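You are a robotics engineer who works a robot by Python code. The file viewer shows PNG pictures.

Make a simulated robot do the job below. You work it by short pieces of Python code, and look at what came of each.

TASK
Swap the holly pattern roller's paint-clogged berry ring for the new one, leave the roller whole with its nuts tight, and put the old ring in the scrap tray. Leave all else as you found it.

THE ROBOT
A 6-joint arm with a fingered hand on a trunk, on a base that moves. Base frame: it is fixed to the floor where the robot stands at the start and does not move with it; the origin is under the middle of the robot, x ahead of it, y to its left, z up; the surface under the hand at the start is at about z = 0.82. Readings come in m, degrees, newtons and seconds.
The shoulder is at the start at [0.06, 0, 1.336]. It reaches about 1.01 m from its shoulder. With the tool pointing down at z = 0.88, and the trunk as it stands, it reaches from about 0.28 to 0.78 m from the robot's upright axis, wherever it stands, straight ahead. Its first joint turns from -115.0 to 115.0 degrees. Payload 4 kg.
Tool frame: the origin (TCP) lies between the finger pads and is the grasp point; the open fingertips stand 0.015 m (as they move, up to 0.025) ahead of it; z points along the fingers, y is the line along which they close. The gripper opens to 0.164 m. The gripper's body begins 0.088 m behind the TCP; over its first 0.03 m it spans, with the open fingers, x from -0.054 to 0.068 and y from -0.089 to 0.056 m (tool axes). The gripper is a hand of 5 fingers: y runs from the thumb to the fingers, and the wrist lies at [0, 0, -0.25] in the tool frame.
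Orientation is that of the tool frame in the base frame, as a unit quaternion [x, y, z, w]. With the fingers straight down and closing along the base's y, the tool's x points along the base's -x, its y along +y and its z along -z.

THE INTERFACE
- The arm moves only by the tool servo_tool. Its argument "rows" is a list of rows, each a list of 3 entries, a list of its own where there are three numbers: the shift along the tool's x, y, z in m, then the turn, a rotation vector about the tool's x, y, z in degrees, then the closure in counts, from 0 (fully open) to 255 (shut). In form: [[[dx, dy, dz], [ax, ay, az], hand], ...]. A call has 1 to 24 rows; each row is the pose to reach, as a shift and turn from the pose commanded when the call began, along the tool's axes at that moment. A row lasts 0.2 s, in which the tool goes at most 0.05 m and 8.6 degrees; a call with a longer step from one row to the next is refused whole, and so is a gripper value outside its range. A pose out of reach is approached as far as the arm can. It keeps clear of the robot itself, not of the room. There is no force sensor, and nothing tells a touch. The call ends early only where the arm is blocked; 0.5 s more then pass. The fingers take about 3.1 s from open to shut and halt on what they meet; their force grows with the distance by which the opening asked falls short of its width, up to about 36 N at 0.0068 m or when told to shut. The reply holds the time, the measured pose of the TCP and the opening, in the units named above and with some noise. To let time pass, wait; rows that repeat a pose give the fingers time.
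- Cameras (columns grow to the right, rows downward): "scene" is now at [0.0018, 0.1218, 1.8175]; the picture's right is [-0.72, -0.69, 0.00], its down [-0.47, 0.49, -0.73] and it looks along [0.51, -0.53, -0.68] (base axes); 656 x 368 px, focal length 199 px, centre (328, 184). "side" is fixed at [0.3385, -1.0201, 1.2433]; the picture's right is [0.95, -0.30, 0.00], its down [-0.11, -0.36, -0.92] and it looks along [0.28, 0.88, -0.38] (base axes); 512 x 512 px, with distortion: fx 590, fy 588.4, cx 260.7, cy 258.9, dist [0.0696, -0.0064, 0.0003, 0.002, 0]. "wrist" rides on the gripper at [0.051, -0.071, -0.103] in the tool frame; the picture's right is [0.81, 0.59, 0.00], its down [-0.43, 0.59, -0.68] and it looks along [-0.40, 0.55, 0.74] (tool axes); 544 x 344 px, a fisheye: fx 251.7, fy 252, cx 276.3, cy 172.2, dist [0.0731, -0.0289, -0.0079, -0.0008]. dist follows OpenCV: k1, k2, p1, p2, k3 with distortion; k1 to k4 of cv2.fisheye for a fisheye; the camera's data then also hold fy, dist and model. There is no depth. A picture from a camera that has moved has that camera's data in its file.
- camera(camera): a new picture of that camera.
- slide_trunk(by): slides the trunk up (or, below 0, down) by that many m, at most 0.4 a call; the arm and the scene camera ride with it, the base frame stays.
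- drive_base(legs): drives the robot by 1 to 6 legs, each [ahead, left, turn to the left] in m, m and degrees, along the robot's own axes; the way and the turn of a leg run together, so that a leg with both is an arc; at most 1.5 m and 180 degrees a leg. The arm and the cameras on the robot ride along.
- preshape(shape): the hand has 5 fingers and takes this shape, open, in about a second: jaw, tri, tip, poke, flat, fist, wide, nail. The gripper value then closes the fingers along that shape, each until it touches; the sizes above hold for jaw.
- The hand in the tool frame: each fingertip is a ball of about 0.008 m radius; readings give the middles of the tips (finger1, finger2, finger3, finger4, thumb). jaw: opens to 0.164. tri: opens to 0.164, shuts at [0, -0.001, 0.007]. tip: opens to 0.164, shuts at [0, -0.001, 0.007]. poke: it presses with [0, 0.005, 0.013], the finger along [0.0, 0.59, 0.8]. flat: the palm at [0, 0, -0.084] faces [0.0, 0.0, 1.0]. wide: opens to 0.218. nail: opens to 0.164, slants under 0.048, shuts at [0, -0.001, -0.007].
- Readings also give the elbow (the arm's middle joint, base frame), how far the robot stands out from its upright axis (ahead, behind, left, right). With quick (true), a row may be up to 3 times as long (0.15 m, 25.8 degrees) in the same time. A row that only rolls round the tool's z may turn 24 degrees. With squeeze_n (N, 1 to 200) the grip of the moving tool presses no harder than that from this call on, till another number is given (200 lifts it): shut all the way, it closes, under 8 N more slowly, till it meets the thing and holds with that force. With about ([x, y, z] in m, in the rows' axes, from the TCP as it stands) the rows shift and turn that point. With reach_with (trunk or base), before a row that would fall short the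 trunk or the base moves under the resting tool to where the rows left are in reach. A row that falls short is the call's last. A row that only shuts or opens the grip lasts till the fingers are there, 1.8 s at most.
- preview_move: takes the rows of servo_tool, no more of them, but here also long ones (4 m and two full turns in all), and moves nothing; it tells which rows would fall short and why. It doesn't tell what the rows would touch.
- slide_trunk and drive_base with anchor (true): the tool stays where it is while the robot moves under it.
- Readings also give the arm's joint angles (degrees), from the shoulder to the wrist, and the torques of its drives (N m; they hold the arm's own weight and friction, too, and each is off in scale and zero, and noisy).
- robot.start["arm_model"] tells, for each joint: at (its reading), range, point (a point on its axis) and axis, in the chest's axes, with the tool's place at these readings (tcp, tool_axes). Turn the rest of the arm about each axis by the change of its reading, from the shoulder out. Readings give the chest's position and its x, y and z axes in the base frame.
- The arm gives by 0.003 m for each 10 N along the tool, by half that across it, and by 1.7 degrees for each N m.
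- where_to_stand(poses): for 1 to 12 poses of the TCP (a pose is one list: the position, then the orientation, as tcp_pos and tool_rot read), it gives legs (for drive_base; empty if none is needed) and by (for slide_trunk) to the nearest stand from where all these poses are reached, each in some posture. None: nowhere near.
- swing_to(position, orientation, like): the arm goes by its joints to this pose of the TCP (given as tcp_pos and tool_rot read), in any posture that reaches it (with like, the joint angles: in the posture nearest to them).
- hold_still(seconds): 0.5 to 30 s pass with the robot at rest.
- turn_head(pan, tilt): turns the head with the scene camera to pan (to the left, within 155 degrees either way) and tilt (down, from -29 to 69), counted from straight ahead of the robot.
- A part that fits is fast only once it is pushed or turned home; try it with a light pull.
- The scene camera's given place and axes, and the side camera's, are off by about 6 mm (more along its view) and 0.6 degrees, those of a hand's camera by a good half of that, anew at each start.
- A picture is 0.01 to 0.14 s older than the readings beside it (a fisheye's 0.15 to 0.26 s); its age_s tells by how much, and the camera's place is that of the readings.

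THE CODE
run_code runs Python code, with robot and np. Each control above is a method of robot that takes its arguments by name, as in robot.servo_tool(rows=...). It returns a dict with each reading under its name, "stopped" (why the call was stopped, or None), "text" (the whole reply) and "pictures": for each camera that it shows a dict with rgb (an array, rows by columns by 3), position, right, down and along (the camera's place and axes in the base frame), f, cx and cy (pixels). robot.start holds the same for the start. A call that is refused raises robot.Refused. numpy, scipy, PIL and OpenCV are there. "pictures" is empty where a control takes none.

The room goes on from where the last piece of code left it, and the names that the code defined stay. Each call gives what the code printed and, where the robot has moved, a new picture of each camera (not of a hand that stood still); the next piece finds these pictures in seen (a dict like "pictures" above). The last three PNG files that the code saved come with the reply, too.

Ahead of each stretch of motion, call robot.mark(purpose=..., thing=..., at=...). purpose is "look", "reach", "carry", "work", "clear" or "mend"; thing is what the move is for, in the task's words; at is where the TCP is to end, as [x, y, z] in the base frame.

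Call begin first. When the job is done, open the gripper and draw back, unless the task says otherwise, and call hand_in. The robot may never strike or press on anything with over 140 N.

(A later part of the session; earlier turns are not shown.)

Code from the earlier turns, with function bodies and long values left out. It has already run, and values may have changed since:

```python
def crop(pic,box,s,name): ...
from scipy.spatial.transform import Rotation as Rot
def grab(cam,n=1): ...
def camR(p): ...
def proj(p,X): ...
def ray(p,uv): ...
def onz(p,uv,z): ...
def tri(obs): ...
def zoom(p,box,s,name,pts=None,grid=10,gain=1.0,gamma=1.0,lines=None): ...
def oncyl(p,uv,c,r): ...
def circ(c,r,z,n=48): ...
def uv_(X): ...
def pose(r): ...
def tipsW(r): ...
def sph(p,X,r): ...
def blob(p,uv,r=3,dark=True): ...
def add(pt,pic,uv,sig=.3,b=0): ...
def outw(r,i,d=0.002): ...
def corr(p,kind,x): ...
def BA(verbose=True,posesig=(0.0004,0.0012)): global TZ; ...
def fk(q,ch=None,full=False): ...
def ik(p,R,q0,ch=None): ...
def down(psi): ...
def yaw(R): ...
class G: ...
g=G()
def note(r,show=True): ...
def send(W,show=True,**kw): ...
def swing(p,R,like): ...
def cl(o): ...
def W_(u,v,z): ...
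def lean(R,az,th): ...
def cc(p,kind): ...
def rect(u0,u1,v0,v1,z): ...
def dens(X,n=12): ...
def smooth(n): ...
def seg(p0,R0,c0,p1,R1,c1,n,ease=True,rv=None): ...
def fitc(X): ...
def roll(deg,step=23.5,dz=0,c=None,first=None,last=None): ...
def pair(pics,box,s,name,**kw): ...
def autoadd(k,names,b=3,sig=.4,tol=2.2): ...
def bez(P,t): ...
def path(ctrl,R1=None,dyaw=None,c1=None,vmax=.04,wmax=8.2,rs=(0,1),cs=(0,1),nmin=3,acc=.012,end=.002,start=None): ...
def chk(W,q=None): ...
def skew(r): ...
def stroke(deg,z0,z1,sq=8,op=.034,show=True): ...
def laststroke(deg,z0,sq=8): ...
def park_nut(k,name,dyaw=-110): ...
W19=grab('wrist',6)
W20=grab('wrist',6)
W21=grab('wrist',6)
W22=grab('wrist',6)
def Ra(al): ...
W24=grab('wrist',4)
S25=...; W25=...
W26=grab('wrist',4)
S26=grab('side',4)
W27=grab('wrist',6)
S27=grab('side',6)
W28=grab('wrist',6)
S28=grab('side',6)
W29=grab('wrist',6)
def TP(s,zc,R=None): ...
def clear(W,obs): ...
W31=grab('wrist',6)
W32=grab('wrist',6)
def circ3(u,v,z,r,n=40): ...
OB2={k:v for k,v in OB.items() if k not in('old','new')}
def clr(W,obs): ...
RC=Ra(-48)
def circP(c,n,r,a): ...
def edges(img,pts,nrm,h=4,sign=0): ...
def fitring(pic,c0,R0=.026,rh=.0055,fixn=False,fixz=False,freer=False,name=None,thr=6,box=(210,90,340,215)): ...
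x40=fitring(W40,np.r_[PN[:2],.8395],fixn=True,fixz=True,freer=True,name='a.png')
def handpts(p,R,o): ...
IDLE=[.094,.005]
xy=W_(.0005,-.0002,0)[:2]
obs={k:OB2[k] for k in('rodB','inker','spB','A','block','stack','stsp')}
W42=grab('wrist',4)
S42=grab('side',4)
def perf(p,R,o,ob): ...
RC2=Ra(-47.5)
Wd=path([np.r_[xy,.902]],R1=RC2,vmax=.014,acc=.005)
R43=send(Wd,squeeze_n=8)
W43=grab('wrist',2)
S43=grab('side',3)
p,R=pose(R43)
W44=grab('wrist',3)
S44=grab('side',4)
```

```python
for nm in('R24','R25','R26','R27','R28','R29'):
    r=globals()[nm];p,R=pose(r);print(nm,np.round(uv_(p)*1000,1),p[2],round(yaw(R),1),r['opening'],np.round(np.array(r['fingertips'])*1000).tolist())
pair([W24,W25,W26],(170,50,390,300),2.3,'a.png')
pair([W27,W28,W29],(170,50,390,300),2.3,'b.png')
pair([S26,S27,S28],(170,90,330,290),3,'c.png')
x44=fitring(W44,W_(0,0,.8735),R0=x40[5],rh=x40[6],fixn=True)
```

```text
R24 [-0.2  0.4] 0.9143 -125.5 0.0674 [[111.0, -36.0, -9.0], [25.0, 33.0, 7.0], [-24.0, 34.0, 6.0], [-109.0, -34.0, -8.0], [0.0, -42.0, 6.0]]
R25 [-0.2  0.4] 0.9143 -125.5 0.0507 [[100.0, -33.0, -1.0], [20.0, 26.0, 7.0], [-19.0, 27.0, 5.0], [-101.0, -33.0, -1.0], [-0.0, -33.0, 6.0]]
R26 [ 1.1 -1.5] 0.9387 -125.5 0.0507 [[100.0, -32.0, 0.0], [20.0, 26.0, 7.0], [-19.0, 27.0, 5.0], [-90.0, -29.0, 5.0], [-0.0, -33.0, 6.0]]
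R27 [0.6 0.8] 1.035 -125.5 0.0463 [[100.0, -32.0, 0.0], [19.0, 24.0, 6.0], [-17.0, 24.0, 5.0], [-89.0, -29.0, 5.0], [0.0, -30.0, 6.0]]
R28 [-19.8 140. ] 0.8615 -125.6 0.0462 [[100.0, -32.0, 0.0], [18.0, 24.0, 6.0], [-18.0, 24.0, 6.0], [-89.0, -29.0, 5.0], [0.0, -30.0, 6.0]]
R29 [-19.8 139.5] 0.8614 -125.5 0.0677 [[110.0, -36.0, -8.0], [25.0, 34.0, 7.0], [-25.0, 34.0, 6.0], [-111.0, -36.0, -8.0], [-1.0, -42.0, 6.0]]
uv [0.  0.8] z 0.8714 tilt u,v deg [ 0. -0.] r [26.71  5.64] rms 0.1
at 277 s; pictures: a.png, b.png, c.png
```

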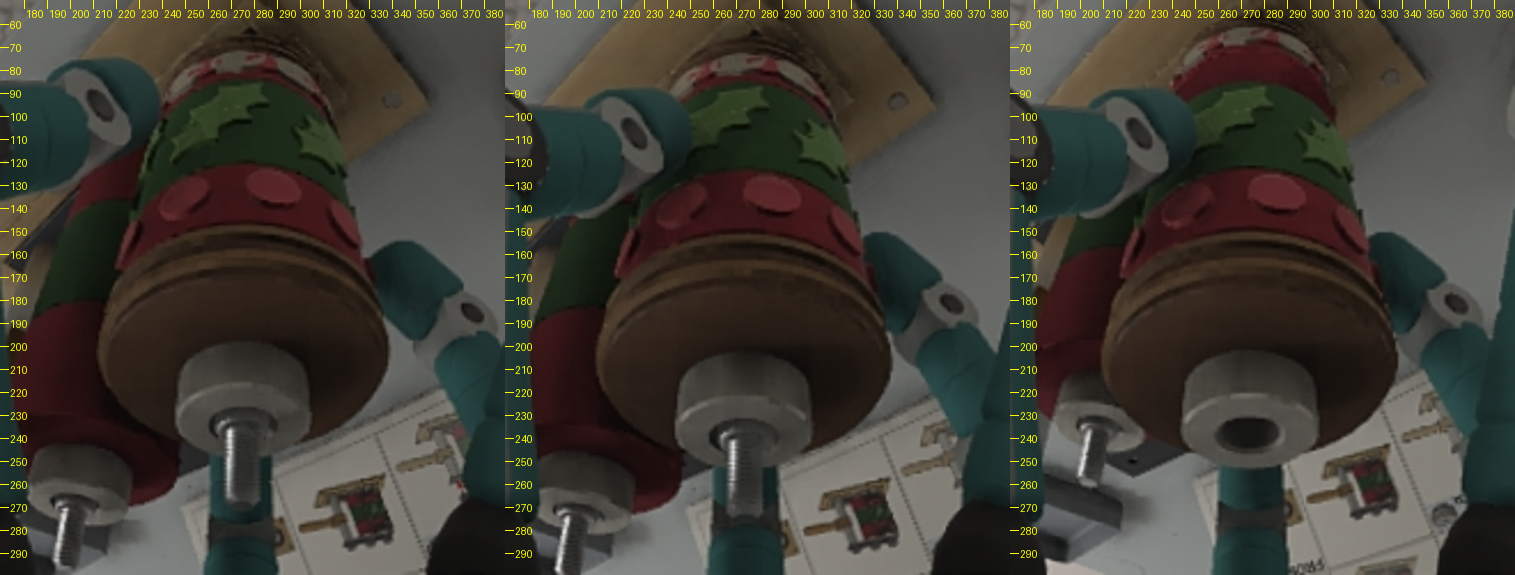

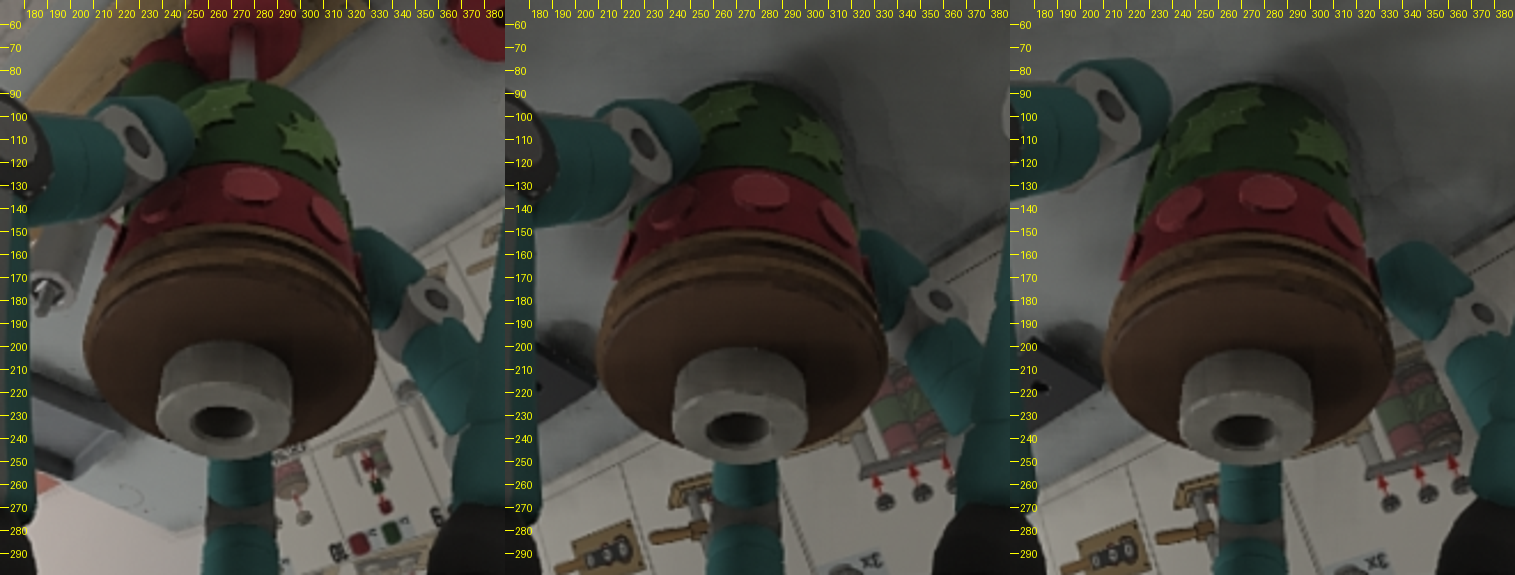

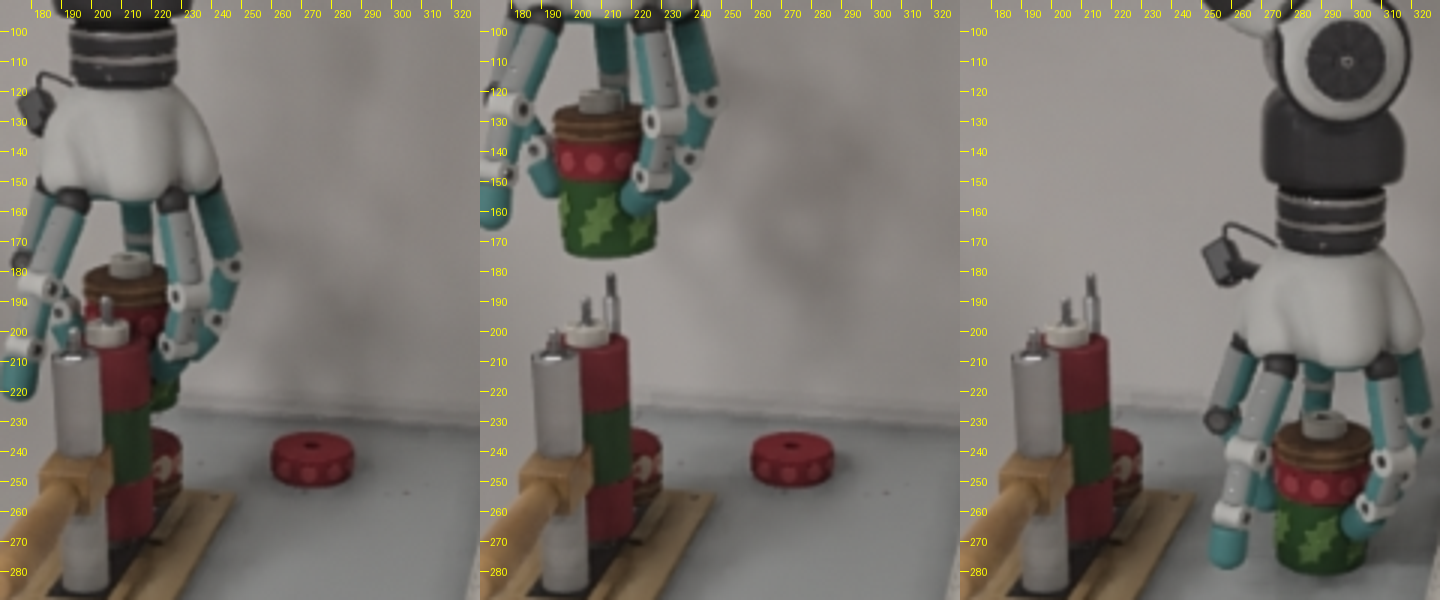

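```python
IDLE=[.117,-.006]
RS=Ra(6);PS3=W_(-.0205,.1395,.8612)
up=np.r_[g.p[:2],.99]
wa=path([up],vmax=.03,acc=.008)
# one flowing path: vertical, arc, vertical
def poly(pts,rad,n=12):
    "polyline with rounded corners as dense points"
    out=[np.array(pts[0],float)]
    for i in range(1,len(pts)-1):
        a,b,c=map(np.array,pts[i-1:i+2]);r=rad[i-1] if np.ndim(rad) else rad
        p0=b+(a-b)/np.linalg.norm(a-b)*min(r,np.linalg.norm(a-b)*(.999 if i==1 else .5));p1=b+(c-b)/np.linalg.norm(c-b)*min(r,np.linalg.norm(c-b)*(.999 if i==len(pts)-2 else .5))
        out+=[(1-t)**2*p0+2*t*(1-t)*b+t*t*p1 for t in np.linspace(0,1,n)]
    out.append(np.array(pts[-1],float));return np.array(out)
def ppath(pts,rad,R1=None,dyaw=None,c1=None,vmax=.04,wmax=8.2,rs=(0,1),cs=(0,1),acc=.012,dec=None):
    X0=poly([g.p]+list(pts),rad);s0=np.r_[0,np.cumsum(np.linalg.norm(np.diff(X0,axis=0),axis=1))];L=s0[-1]
    s=np.linspace(0,L,600);X=np.array([np.interp(s,s0,X0[:,j]) for j in range(3)]).T;fr=s/L;R0,c0=g.R,g.c
    rv=np.array([0,0,np.radians(dyaw)]) if dyaw is not None else (np.zeros(3) if R1 is None else (R1*R0.inv()).as_rotvec())
    ang=np.degrees(np.linalg.norm(rv));c1=c0 if c1 is None else c1;dec=dec or acc*.6
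    a=np.clip((fr-rs[0])/(rs[1]-rs[0]),0,1);b=np.clip((fr-cs[0])/(cs[1]-cs[0]),0,1)
    sm=(s[1:]+s[:-1])/2;v=np.minimum(vmax,np.minimum(np.sqrt(2*acc*sm)+1e-4,np.sqrt(2*dec*(L-sm))+1e-4))
    dt=np.maximum(np.maximum(np.diff(s)/v,np.diff(a)*ang/wmax),np.diff(b)*abs(c1-c0)/16.)
    T=np.r_[0,np.cumsum(dt)];n=max(3,int(np.ceil(T[-1])));out=[]
    for k in range(1,n+1):
        t=T[-1]*k/n;f=lambda y:np.interp(t,T,y)
        out.append((np.array([f(X[:,j]) for j in range(3)]),Rot.from_rotvec(rv*f(a))*R0,c0+(c1-c0)*f(b)))
    return out
def show(W):
    for w in W: print(np.round(uv_(w[0]),4),round(w[0][2],4),round(yaw(w[1])),round(w[2]))
Ws=ppath([np.r_[g.p[:2],1.035],np.r_[PS3[:2],1.02],PS3],[.035,.07],R1=RS,c1=cl(.07),rs=(.26,.66),cs=(.3,.6),vmax=.03,acc=.008)
show(Ws)
print(clr(Ws,{k:OB2[k] for k in('rodC','rodB','inker','spB','A','block','stack','stsp')}))
print(clr(Ws[5:],{k:OB2[k] for k in('rodC','rodB','inker','spB','A','block','stack','stsp')}))
```

```text
[ 0.0005 -0.0002] 0.9068 -72 152
[ 0.0005 -0.0002] 0.919 -72 152
[ 0.0005 -0.0002] 0.9384 -72 152
[ 0.0005 -0.0002] 0.9649 -72 152
[ 0.0005 -0.0002] 0.9934 -72 152
[-0.      0.0033] 1.0182 -77 152
[-0.0027  0.0212] 1.031 -85 151
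[-0.0061  0.0439] 1.0303 -92 150
[-0.0095  0.0666] 1.0278 -100 149
[-0.0129  0.0891] 1.0238 -108 148
[-0.0161  0.1099] 1.0147 -116 146
[-0.0185  0.1264] 0.9989 -124 146
[-0.0201  0.137 ] 0.9741 -126 146
[-0.0205  0.1395] 0.9459 -126 146
[-0.0205  0.1395] 0.9208 -126 146
[-0.0205  0.1395] 0.9002 -126 146
[-0.0205  0.1395] 0.8838 -126 146
[-0.0205  0.1395] 0.8719 -126 146
[-0.0205  0.1395] 0.8644 -126 146
[-0.0205  0.1395] 0.8612 -126 146
{'rodC': 25, 'rodB': 12, 'inker': 3, 'spB': 11, 'A': 32, 'block': 25, 'stack': 4, 'stsp': 19, 'table': 24, 'wall': 104, 'card': 33}
{'rodC': 37, 'rodB': 35, 'inker': 49, 'spB': 43, 'A': 51, 'block': 57, 'stack': 4, 'stsp': 19, 'table': 24, 'wall': 104, 'card': 33}
at 277 s; pictures: none, as the robot has not moved
```

```python
robot.mark(purpose='reach',thing='leaf ring with the rings and spacer on it',at=[float(x) for x in PS3])
R45=send(Ws)
W45=grab('wrist',3);S45=grab('side',4)
pair([W29,W45],(170,50,390,300),3,'a.png',gain=1.3)
zoom(S45,(170,160,330,300),6,'b.png')
```

```text
t 281.4 stop None tcp [ 0.6823 -0.1361  0.8615] err mm [-0.1 -0.3  0.3] rot err [ 0.   0.  -0.1] yaw -125.6 open 0.0696
  q [12.5, 73.0, 0.0, 67.9, 0.2, 38.9, 22.9] tq [0.77, -26.25, 1.69, -9.38, 0.25, -0.03, -0.31] chest z 1.3351
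  tips [[113.9, -35.9, -10.7], [24.5, 34.7, 7.3], [-25.8, 34.4, 6.8], [-111.2, -35.9, -10.0], [-0.8, -43.5, 6.7]]
at 281 s; pictures: scene, wrist, side, a.png, b.png
```

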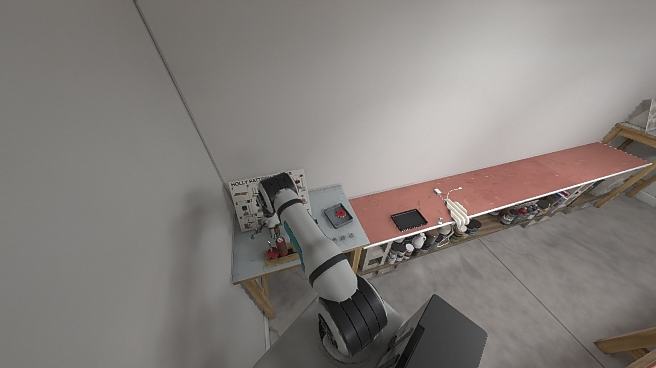

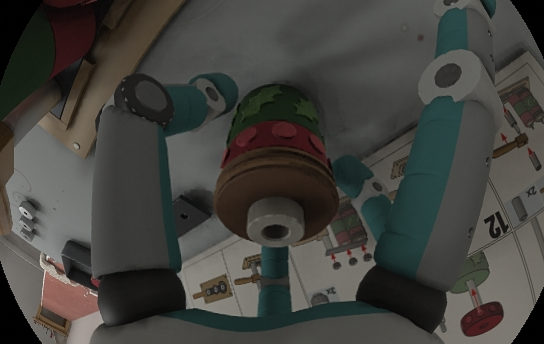

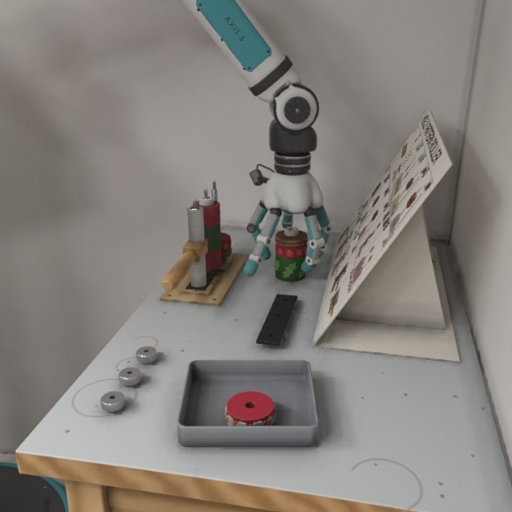

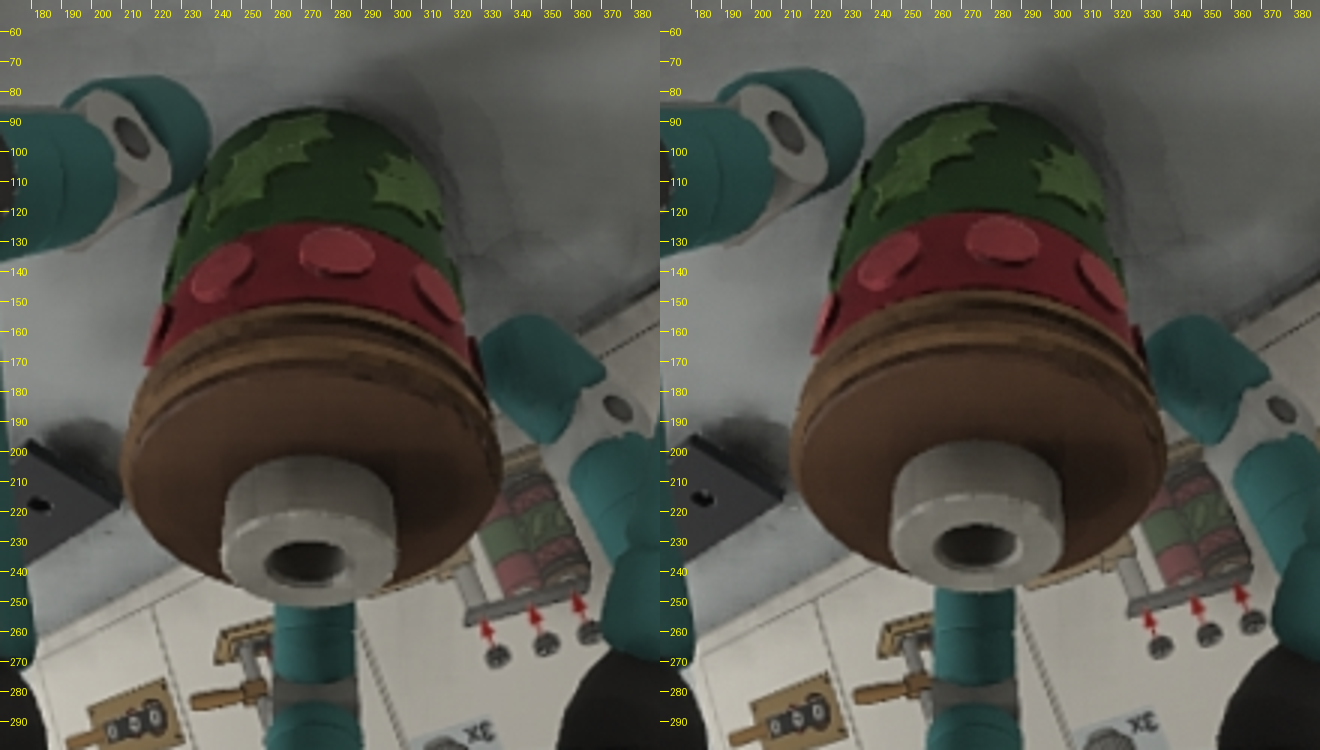

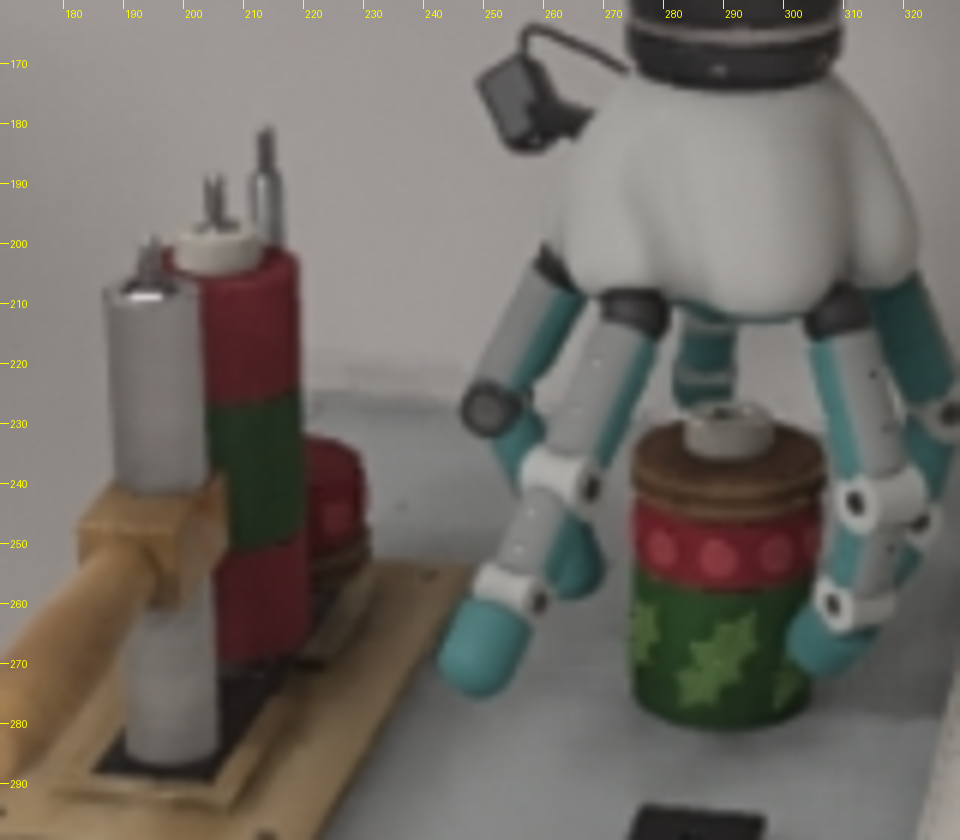

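```python
R46=send([(g.p,g.R,cl(.041))],squeeze_n=11)
W46=grab('wrist',3)
hv=W_(.0005,-.0005,1.027)
Ws=ppath([np.r_[PS3[:2],1.045],np.r_[hv[:2],1.05],hv],[.10,.04],vmax=.025,acc=.005,dec=.004)
show(Ws)
IDLE=[.094,.005]
c_=clr(Ws,{k:OB2[k] for k in('rodC','rodB','inker','spB','A','block')});print(c_)
if .044<R46['opening']<.056 and min(c_.values())>8:
    robot.mark(purpose='carry',thing='leaf ring with the rings and spacer on it',at=[float(x) for x in W_(0,0,.9145)])
    R47=send(Ws,squeeze_n=11)
    W47=grab('wrist',4);S47=grab('side',6)
    pair([W26,W46,W47],(170,20,390,300),2.3,'a.png',gain=1.3)
    zoom(S47,(165,110,265,220),9,'b.png')
```

```text
t 282.5 stop None tcp [ 0.6826 -0.1359  0.8615] err mm [ 0.2 -0.1  0.3] rot err [ 0.   0.  -0.1] yaw -125.6 open 0.0493
  q [12.5, 73.0, 0.0, 67.9, 0.2, 38.9, 22.9] tq [0.75, -25.32, 1.07, -8.74, 0.26, 0.14, -0.38] chest z 1.3351
  tips [[109.3, -34.9, -7.5], [19.5, 28.1, 6.9], [-19.1, 27.3, 6.2], [-105.8, -35.2, -4.9], [0.6, -31.7, 7.1]]
[-0.0205  0.1395] 0.8645 -126 191
[-0.0205  0.1395] 0.8725 -126 191
[-0.0205  0.1395] 0.8852 -126 191
[-0.0205  0.1395] 0.9027 -126 191
[-0.0205  0.1395] 0.9249 -126 191
[-0.0205  0.1394] 0.9492 -126 191
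[-0.0202  0.1377] 0.9733 -126 191
[-0.0195  0.1328] 0.997 -126 191
[-0.018   0.1229] 1.0189 -126 191
[-0.0155  0.1063] 1.0362 -126 191
[-0.0122  0.0844] 1.0455 -126 191
[-0.0087  0.0607] 1.0478 -126 191
[-0.0055  0.0393] 1.0486 -126 191
[-0.0028  0.0216] 1.0477 -126 191
[-0.0008  0.0084] 1.0433 -126 191
[0.0002 0.0015] 1.0359 -126 191
[ 0.0005 -0.0003] 1.0297 -126 191
[ 0.0005 -0.0005] 1.027 -126 191
{'rodC': 38, 'rodB': 44, 'inker': 58, 'spB': 52, 'A': 46, 'block': 67, 'table': 27, 'wall': 107, 'card': 45}
t 286.4 stop None tcp [ 0.5709 -0.0487  1.027 ] err mm [ 0.  -0.2  0. ] rot err [ 0.   0.  -0.1] yaw -125.6 open 0.0496
  q [5.6, 38.3, 0.0, 107.1, 0.2, 34.4, 29.8] tq [1.09, -21.29, 1.48, -9.04, 0.27, 0.01, -0.44] chest z 1.3351
  tips [[89.3, -28.4, 5.3], [19.3, 27.0, 6.7], [-19.3, 26.0, 5.3], [-93.8, -29.8, 3.7], [0.3, -31.9, 6.2]]
at 286 s; pictures: scene, wrist, side, a.png, b.png
```

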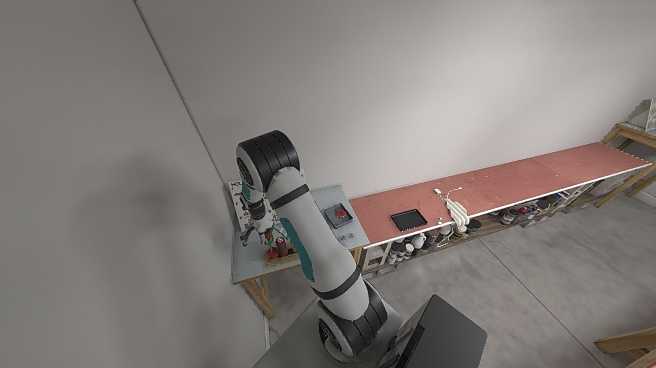

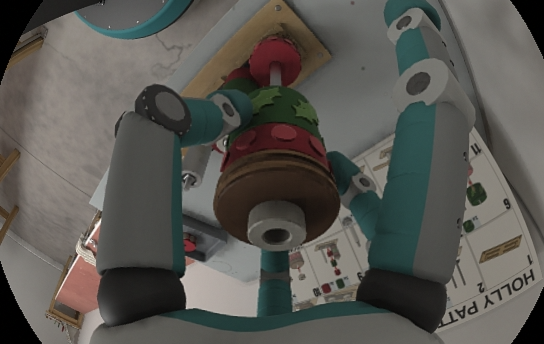

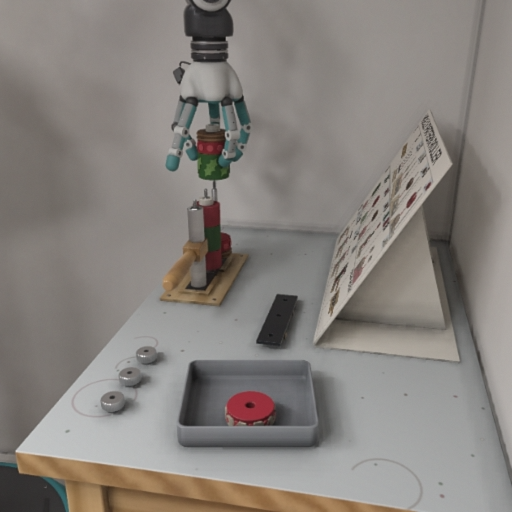

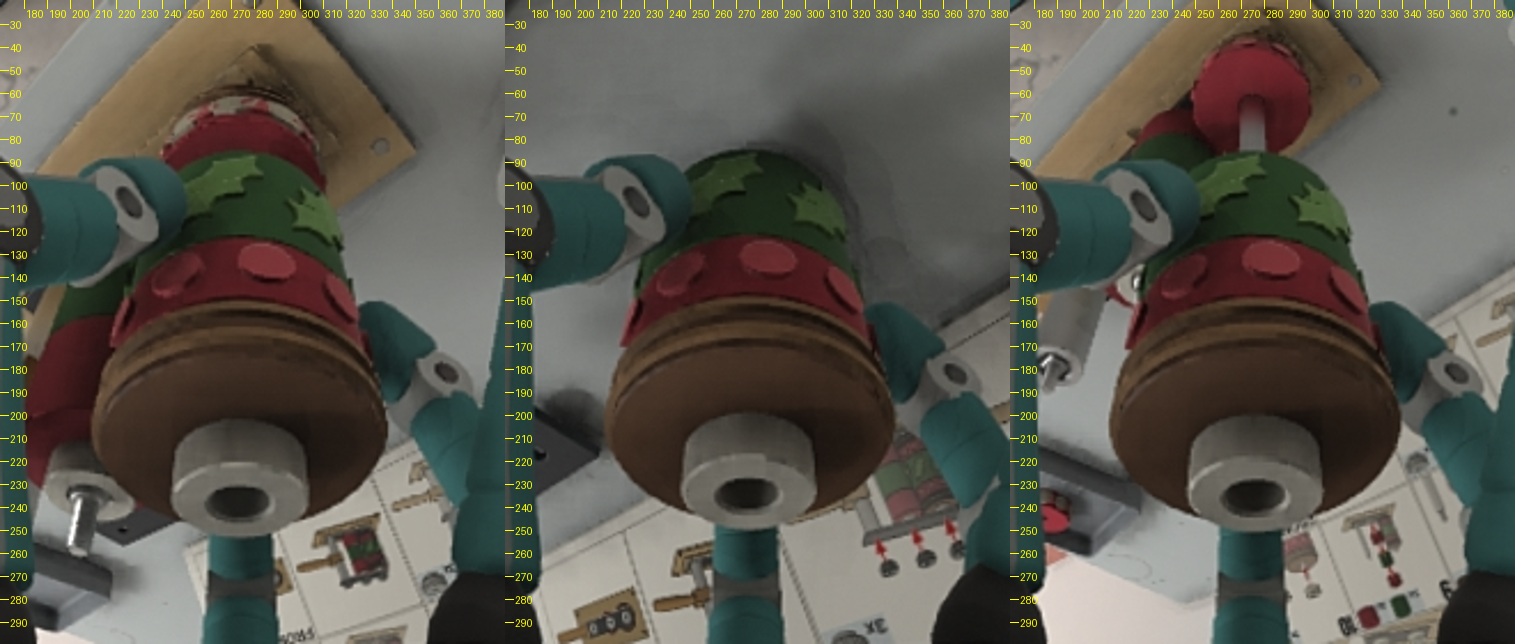

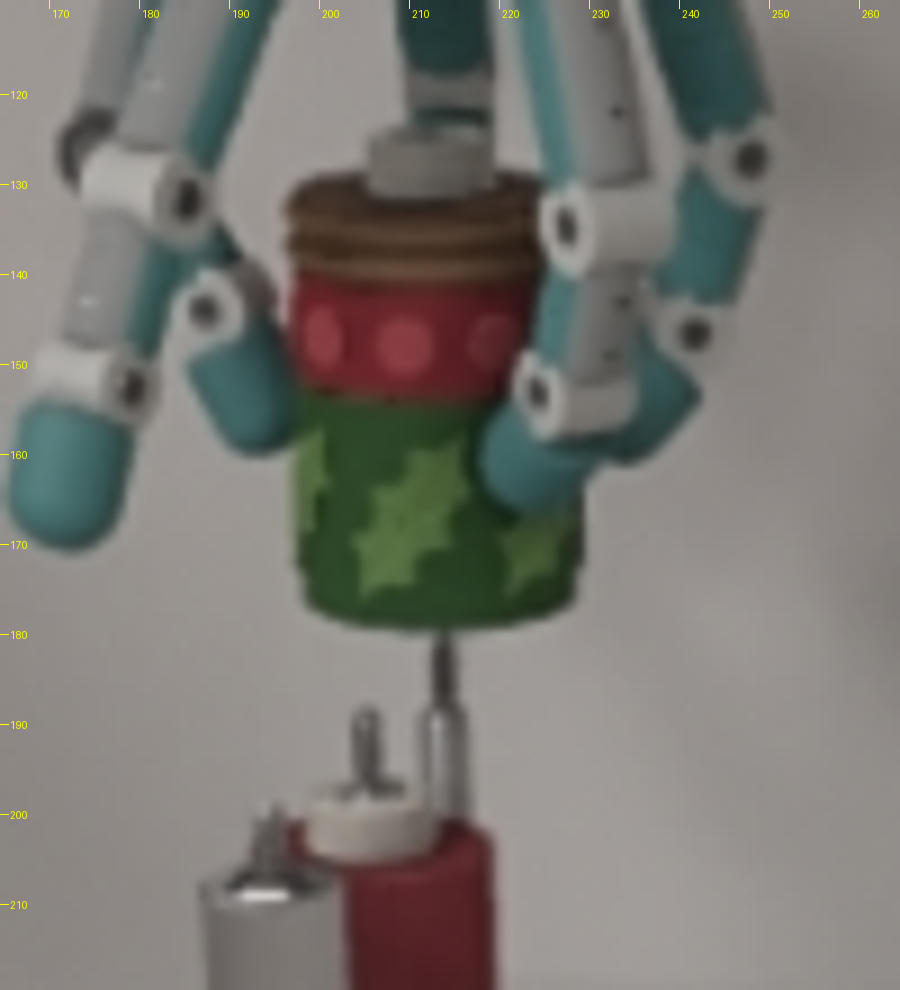

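```python
xy=W_(.0006,-.0003,0)[:2]
R48=send([(np.r_[xy,z],RS,g.c) for z in(1.024,1.019,1.014,1.009,1.004,.999,.993,.987,.982,.979)],squeeze_n=11)
W48=grab('wrist',3);S48=grab('side',4)
pair([W26,W47,W48],(170,20,390,300),2.3,'a.png',gain=1.3)
zoom(S48,(165,130,265,240),9,'b.png')
```

```text
t 288.7 stop None tcp [ 0.5714 -0.0482  0.9795] err mm [0.3 0.4 0.5] rot err [ 0.   0.  -0.1] yaw -125.6 open 0.0496
  q [5.5, 44.4, 0.0, 105.6, 0.2, 29.9, 29.8] tq [0.05, -21.75, 2.12, -8.22, 0.27, 0.09, -0.27] chest z 1.3351
  tips [[89.3, -28.4, 5.3], [19.3, 27.0, 6.7], [-19.3, 26.0, 5.3], [-93.8, -29.8, 3.7], [0.3, -31.9, 6.2]]
at 289 s; pictures: scene, wrist, side, a.png, b.png
```

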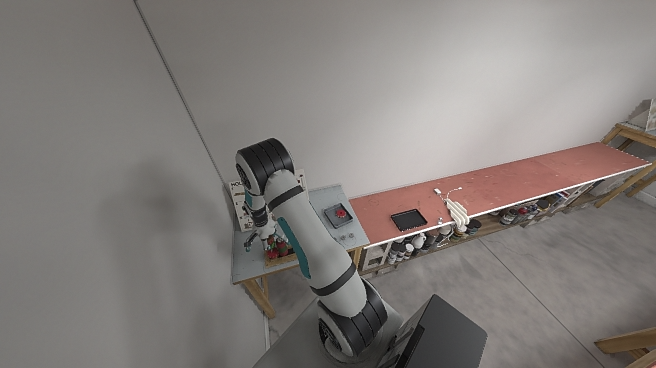

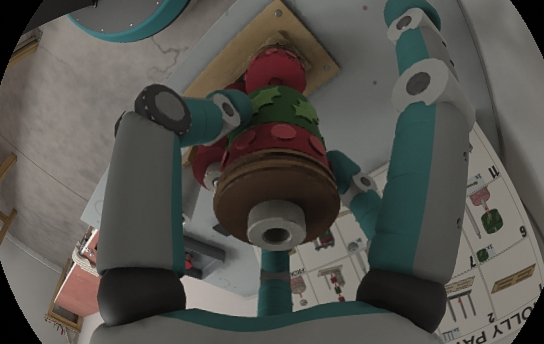

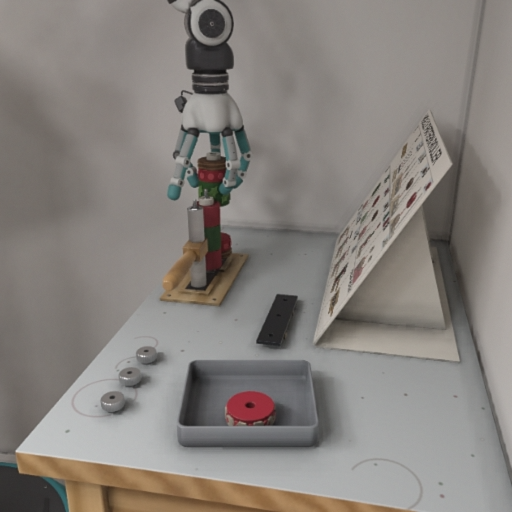

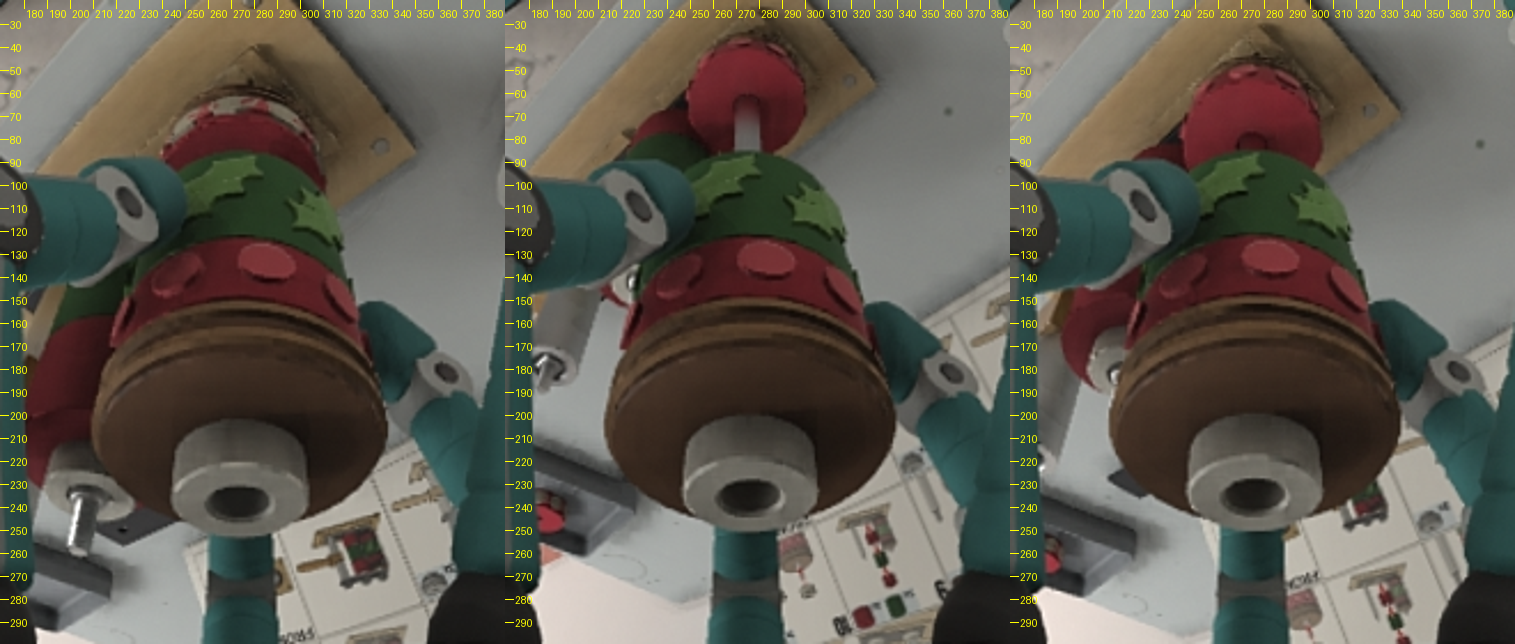

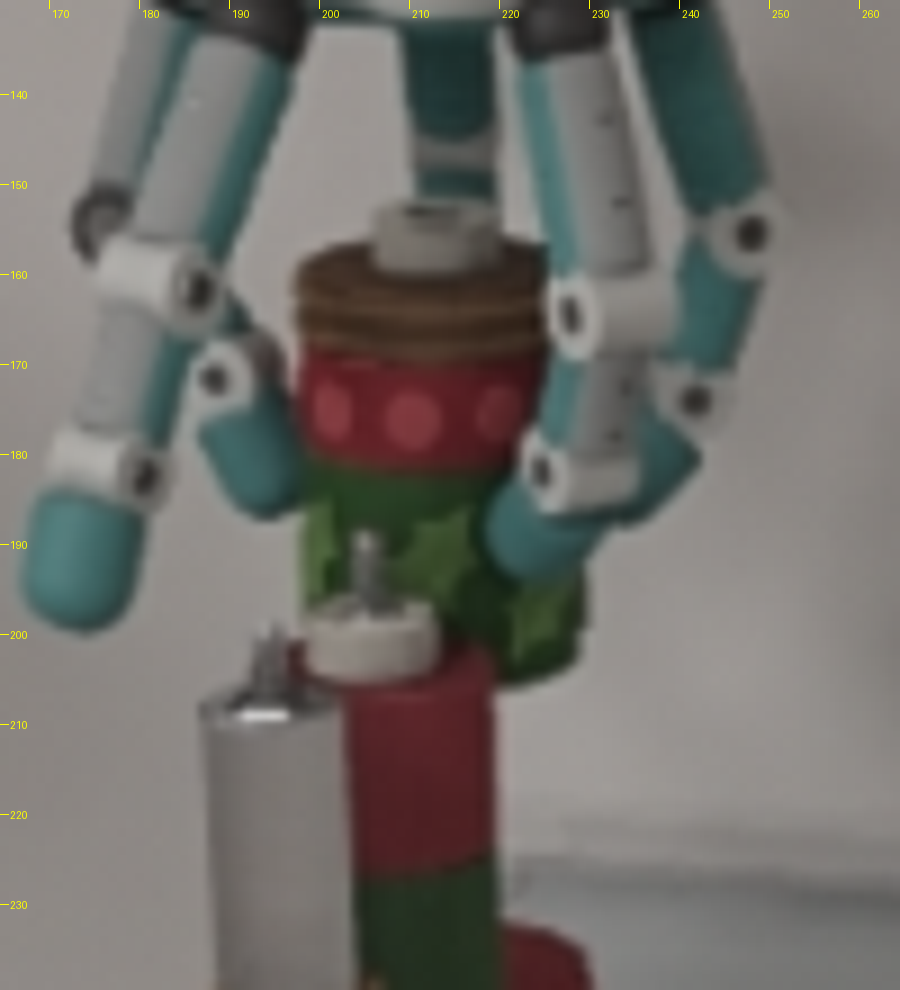

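```python
xy=W_(.0004,-.0006,0)[:2]
R49=send([(np.r_[xy,z],RS,g.c) for z in(.975,.969,.963,.957,.951,.945,.939,.933,.927,.922,.918,.9155,.9146)],squeeze_n=11)
W49=grab('wrist',3);S49=grab('side',4)
pair([W25,W48,W49],(170,20,390,300),2.3,'a.png',gain=1.3)
pair([S25,S49],(165,160,265,280),6,'b.png')
```

```text
t 291.5 stop None tcp [ 0.5718 -0.048   0.9164] err mm [1.1 0.6 1.8] rot err [ 0.   0.  -0.1] yaw -125.6 open 0.0498
  q [5.6, 53.1, 0.0, 102.0, 0.3, 24.7, 29.7] tq [1.81, -21.54, 1.51, -6.89, 0.24, 0.11, -0.39] chest z 1.3352
  tips [[89.3, -28.4, 5.3], [18.3, 26.7, 6.8], [-19.0, 26.3, 6.5], [-93.8, -29.8, 3.7], [0.3, -31.9, 6.2]]
at 291 s; pictures: scene, wrist, side, a.png, b.png
```

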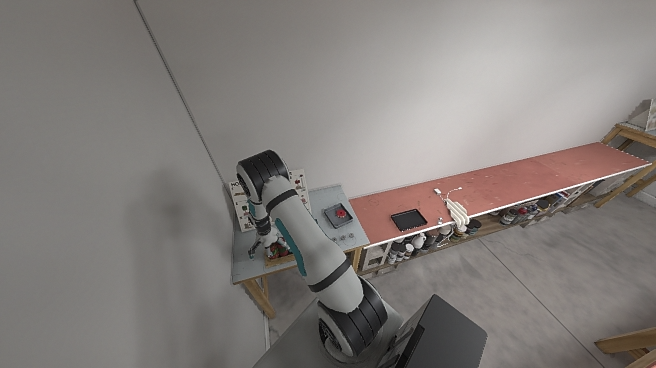

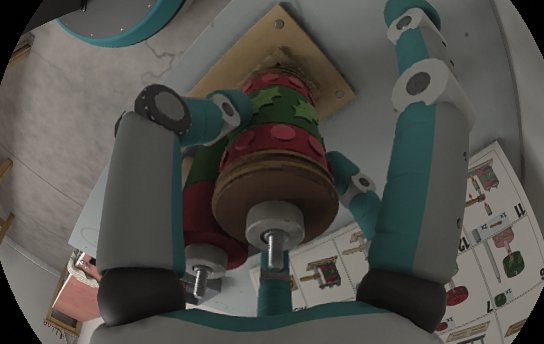

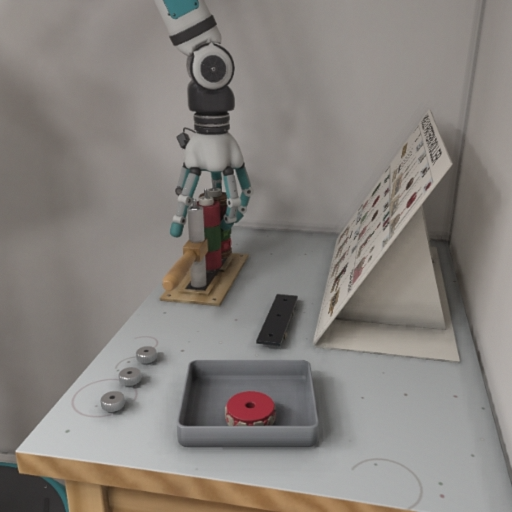

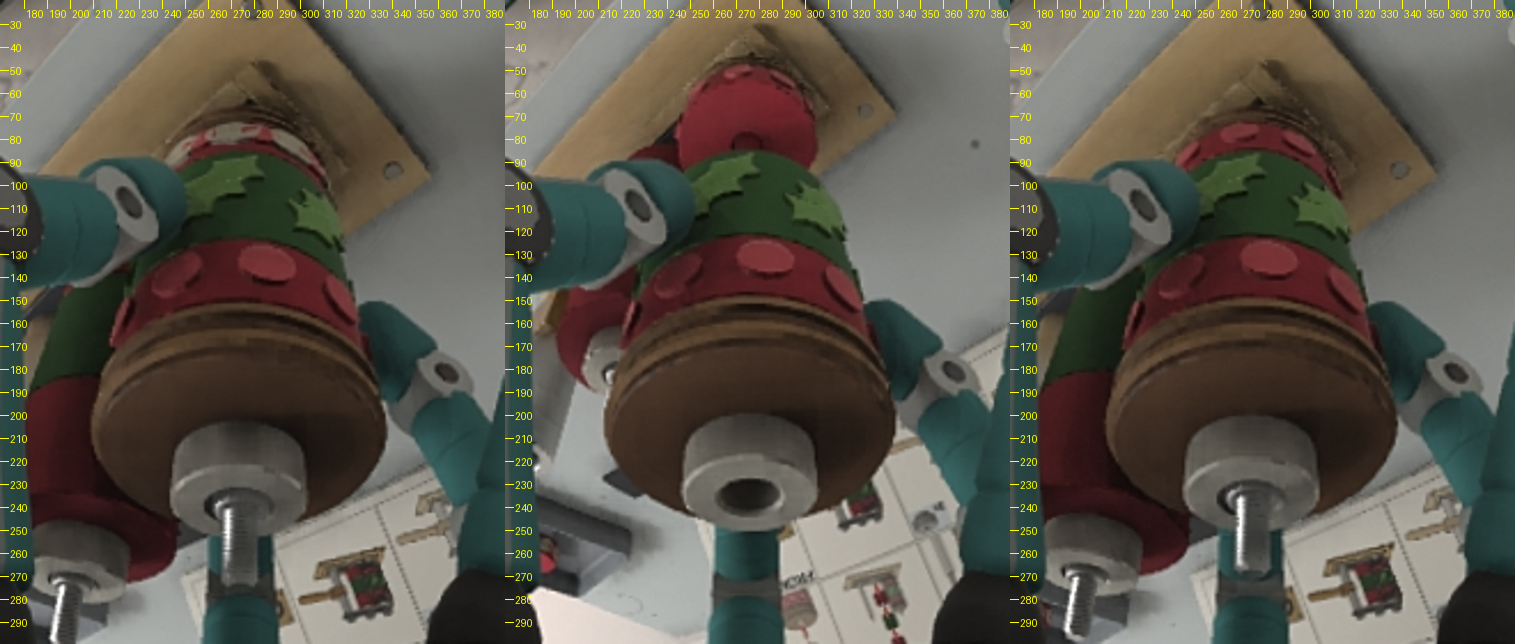

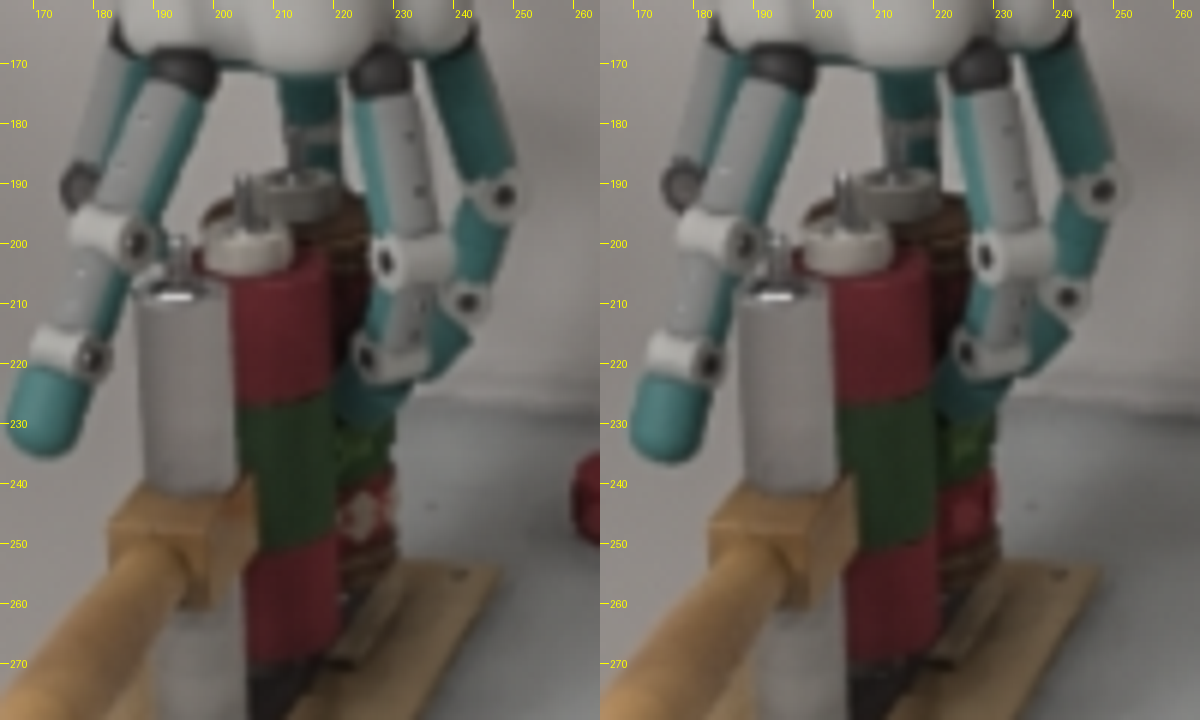

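```python
robot.mark(purpose='clear',thing='leaf ring with the rings and spacer on it',at=[float(x) for x in g.p])
R50=send([(g.p,g.R,cl(.068))])
W50=grab('wrist',3);S50=grab('side',4)
for nm in('R17','R19','R20','R21','R22'):
    r=globals()[nm];p,R=pose(r);print(nm,np.round(uv_(p)*1000,1),p[2],round(yaw(R),1),r['opening'],np.round(np.array(r['fingertips'])*1000).tolist())
pair([W24,W50],(170,20,390,300),3,'a.png',gain=1.3)
pair([W19,W20],(150,40,430,260),2.7,'b.png',gain=1.5)
pair([W21,W22],(150,40,430,260),2.7,'c.png',gain=1.5)
```

```text
t 293.1 stop None tcp [ 0.5718 -0.048   0.9162] err mm [1.1 0.6 1.6] rot err [ 0.   0.  -0.1] yaw -125.6 open 0.0664
  q [5.6, 53.1, 0.0, 102.0, 0.3, 24.7, 29.7] tq [0.79, -21.32, 1.89, -7.49, 0.24, 0.11, -0.29] chest z 1.3351
  tips [[111.9, -35.7, -10.3], [23.7, 33.3, 7.0], [-24.8, 33.5, 7.2], [-109.7, -34.3, -8.5], [0.8, -41.8, 7.4]]
R17 [-54.3  -0.4] 1.0406 -118.7 0.1642 [[110.0, -35.0, -7.0], [53.0, 73.0, 7.0], [-53.0, 73.0, 7.0], [-111.0, -36.0, -9.0], [0.0, -89.0, 7.0]]
R19 [-57.    2.6] 0.9739 -119.2 0.0349 [[104.0, -34.0, -4.0], [14.0, 21.0, 6.0], [-14.0, 21.0, 6.0], [-104.0, -33.0, -2.0], [-1.0, -25.0, 6.0]]
R20 [-55.9   2.1] 1.0004 -119.2 0.0341 [[96.0, -31.0, 3.0], [12.0, 19.0, 5.0], [-13.0, 19.0, 6.0], [-100.0, -32.0, -0.0], [-0.0, -23.0, 6.0]]
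R21 [-198.9  153.4] 0.8368 -119.2 0.034 [[96.0, -31.0, 3.0], [12.0, 20.0, 6.0], [-15.0, 19.0, 5.0], [-100.0, -32.0, -0.0], [-0.0, -23.0, 6.0]]
R22 [-198.3  152.4] 0.8356 -119.2 0.0487 [[106.0, -35.0, -6.0], [19.0, 26.0, 7.0], [-18.0, 26.0, 6.0], [-109.0, -35.0, -7.0], [1.0, -33.0, 7.0]]
at 293 s; pictures: scene, wrist, side, a.png, b.png, c.png
```

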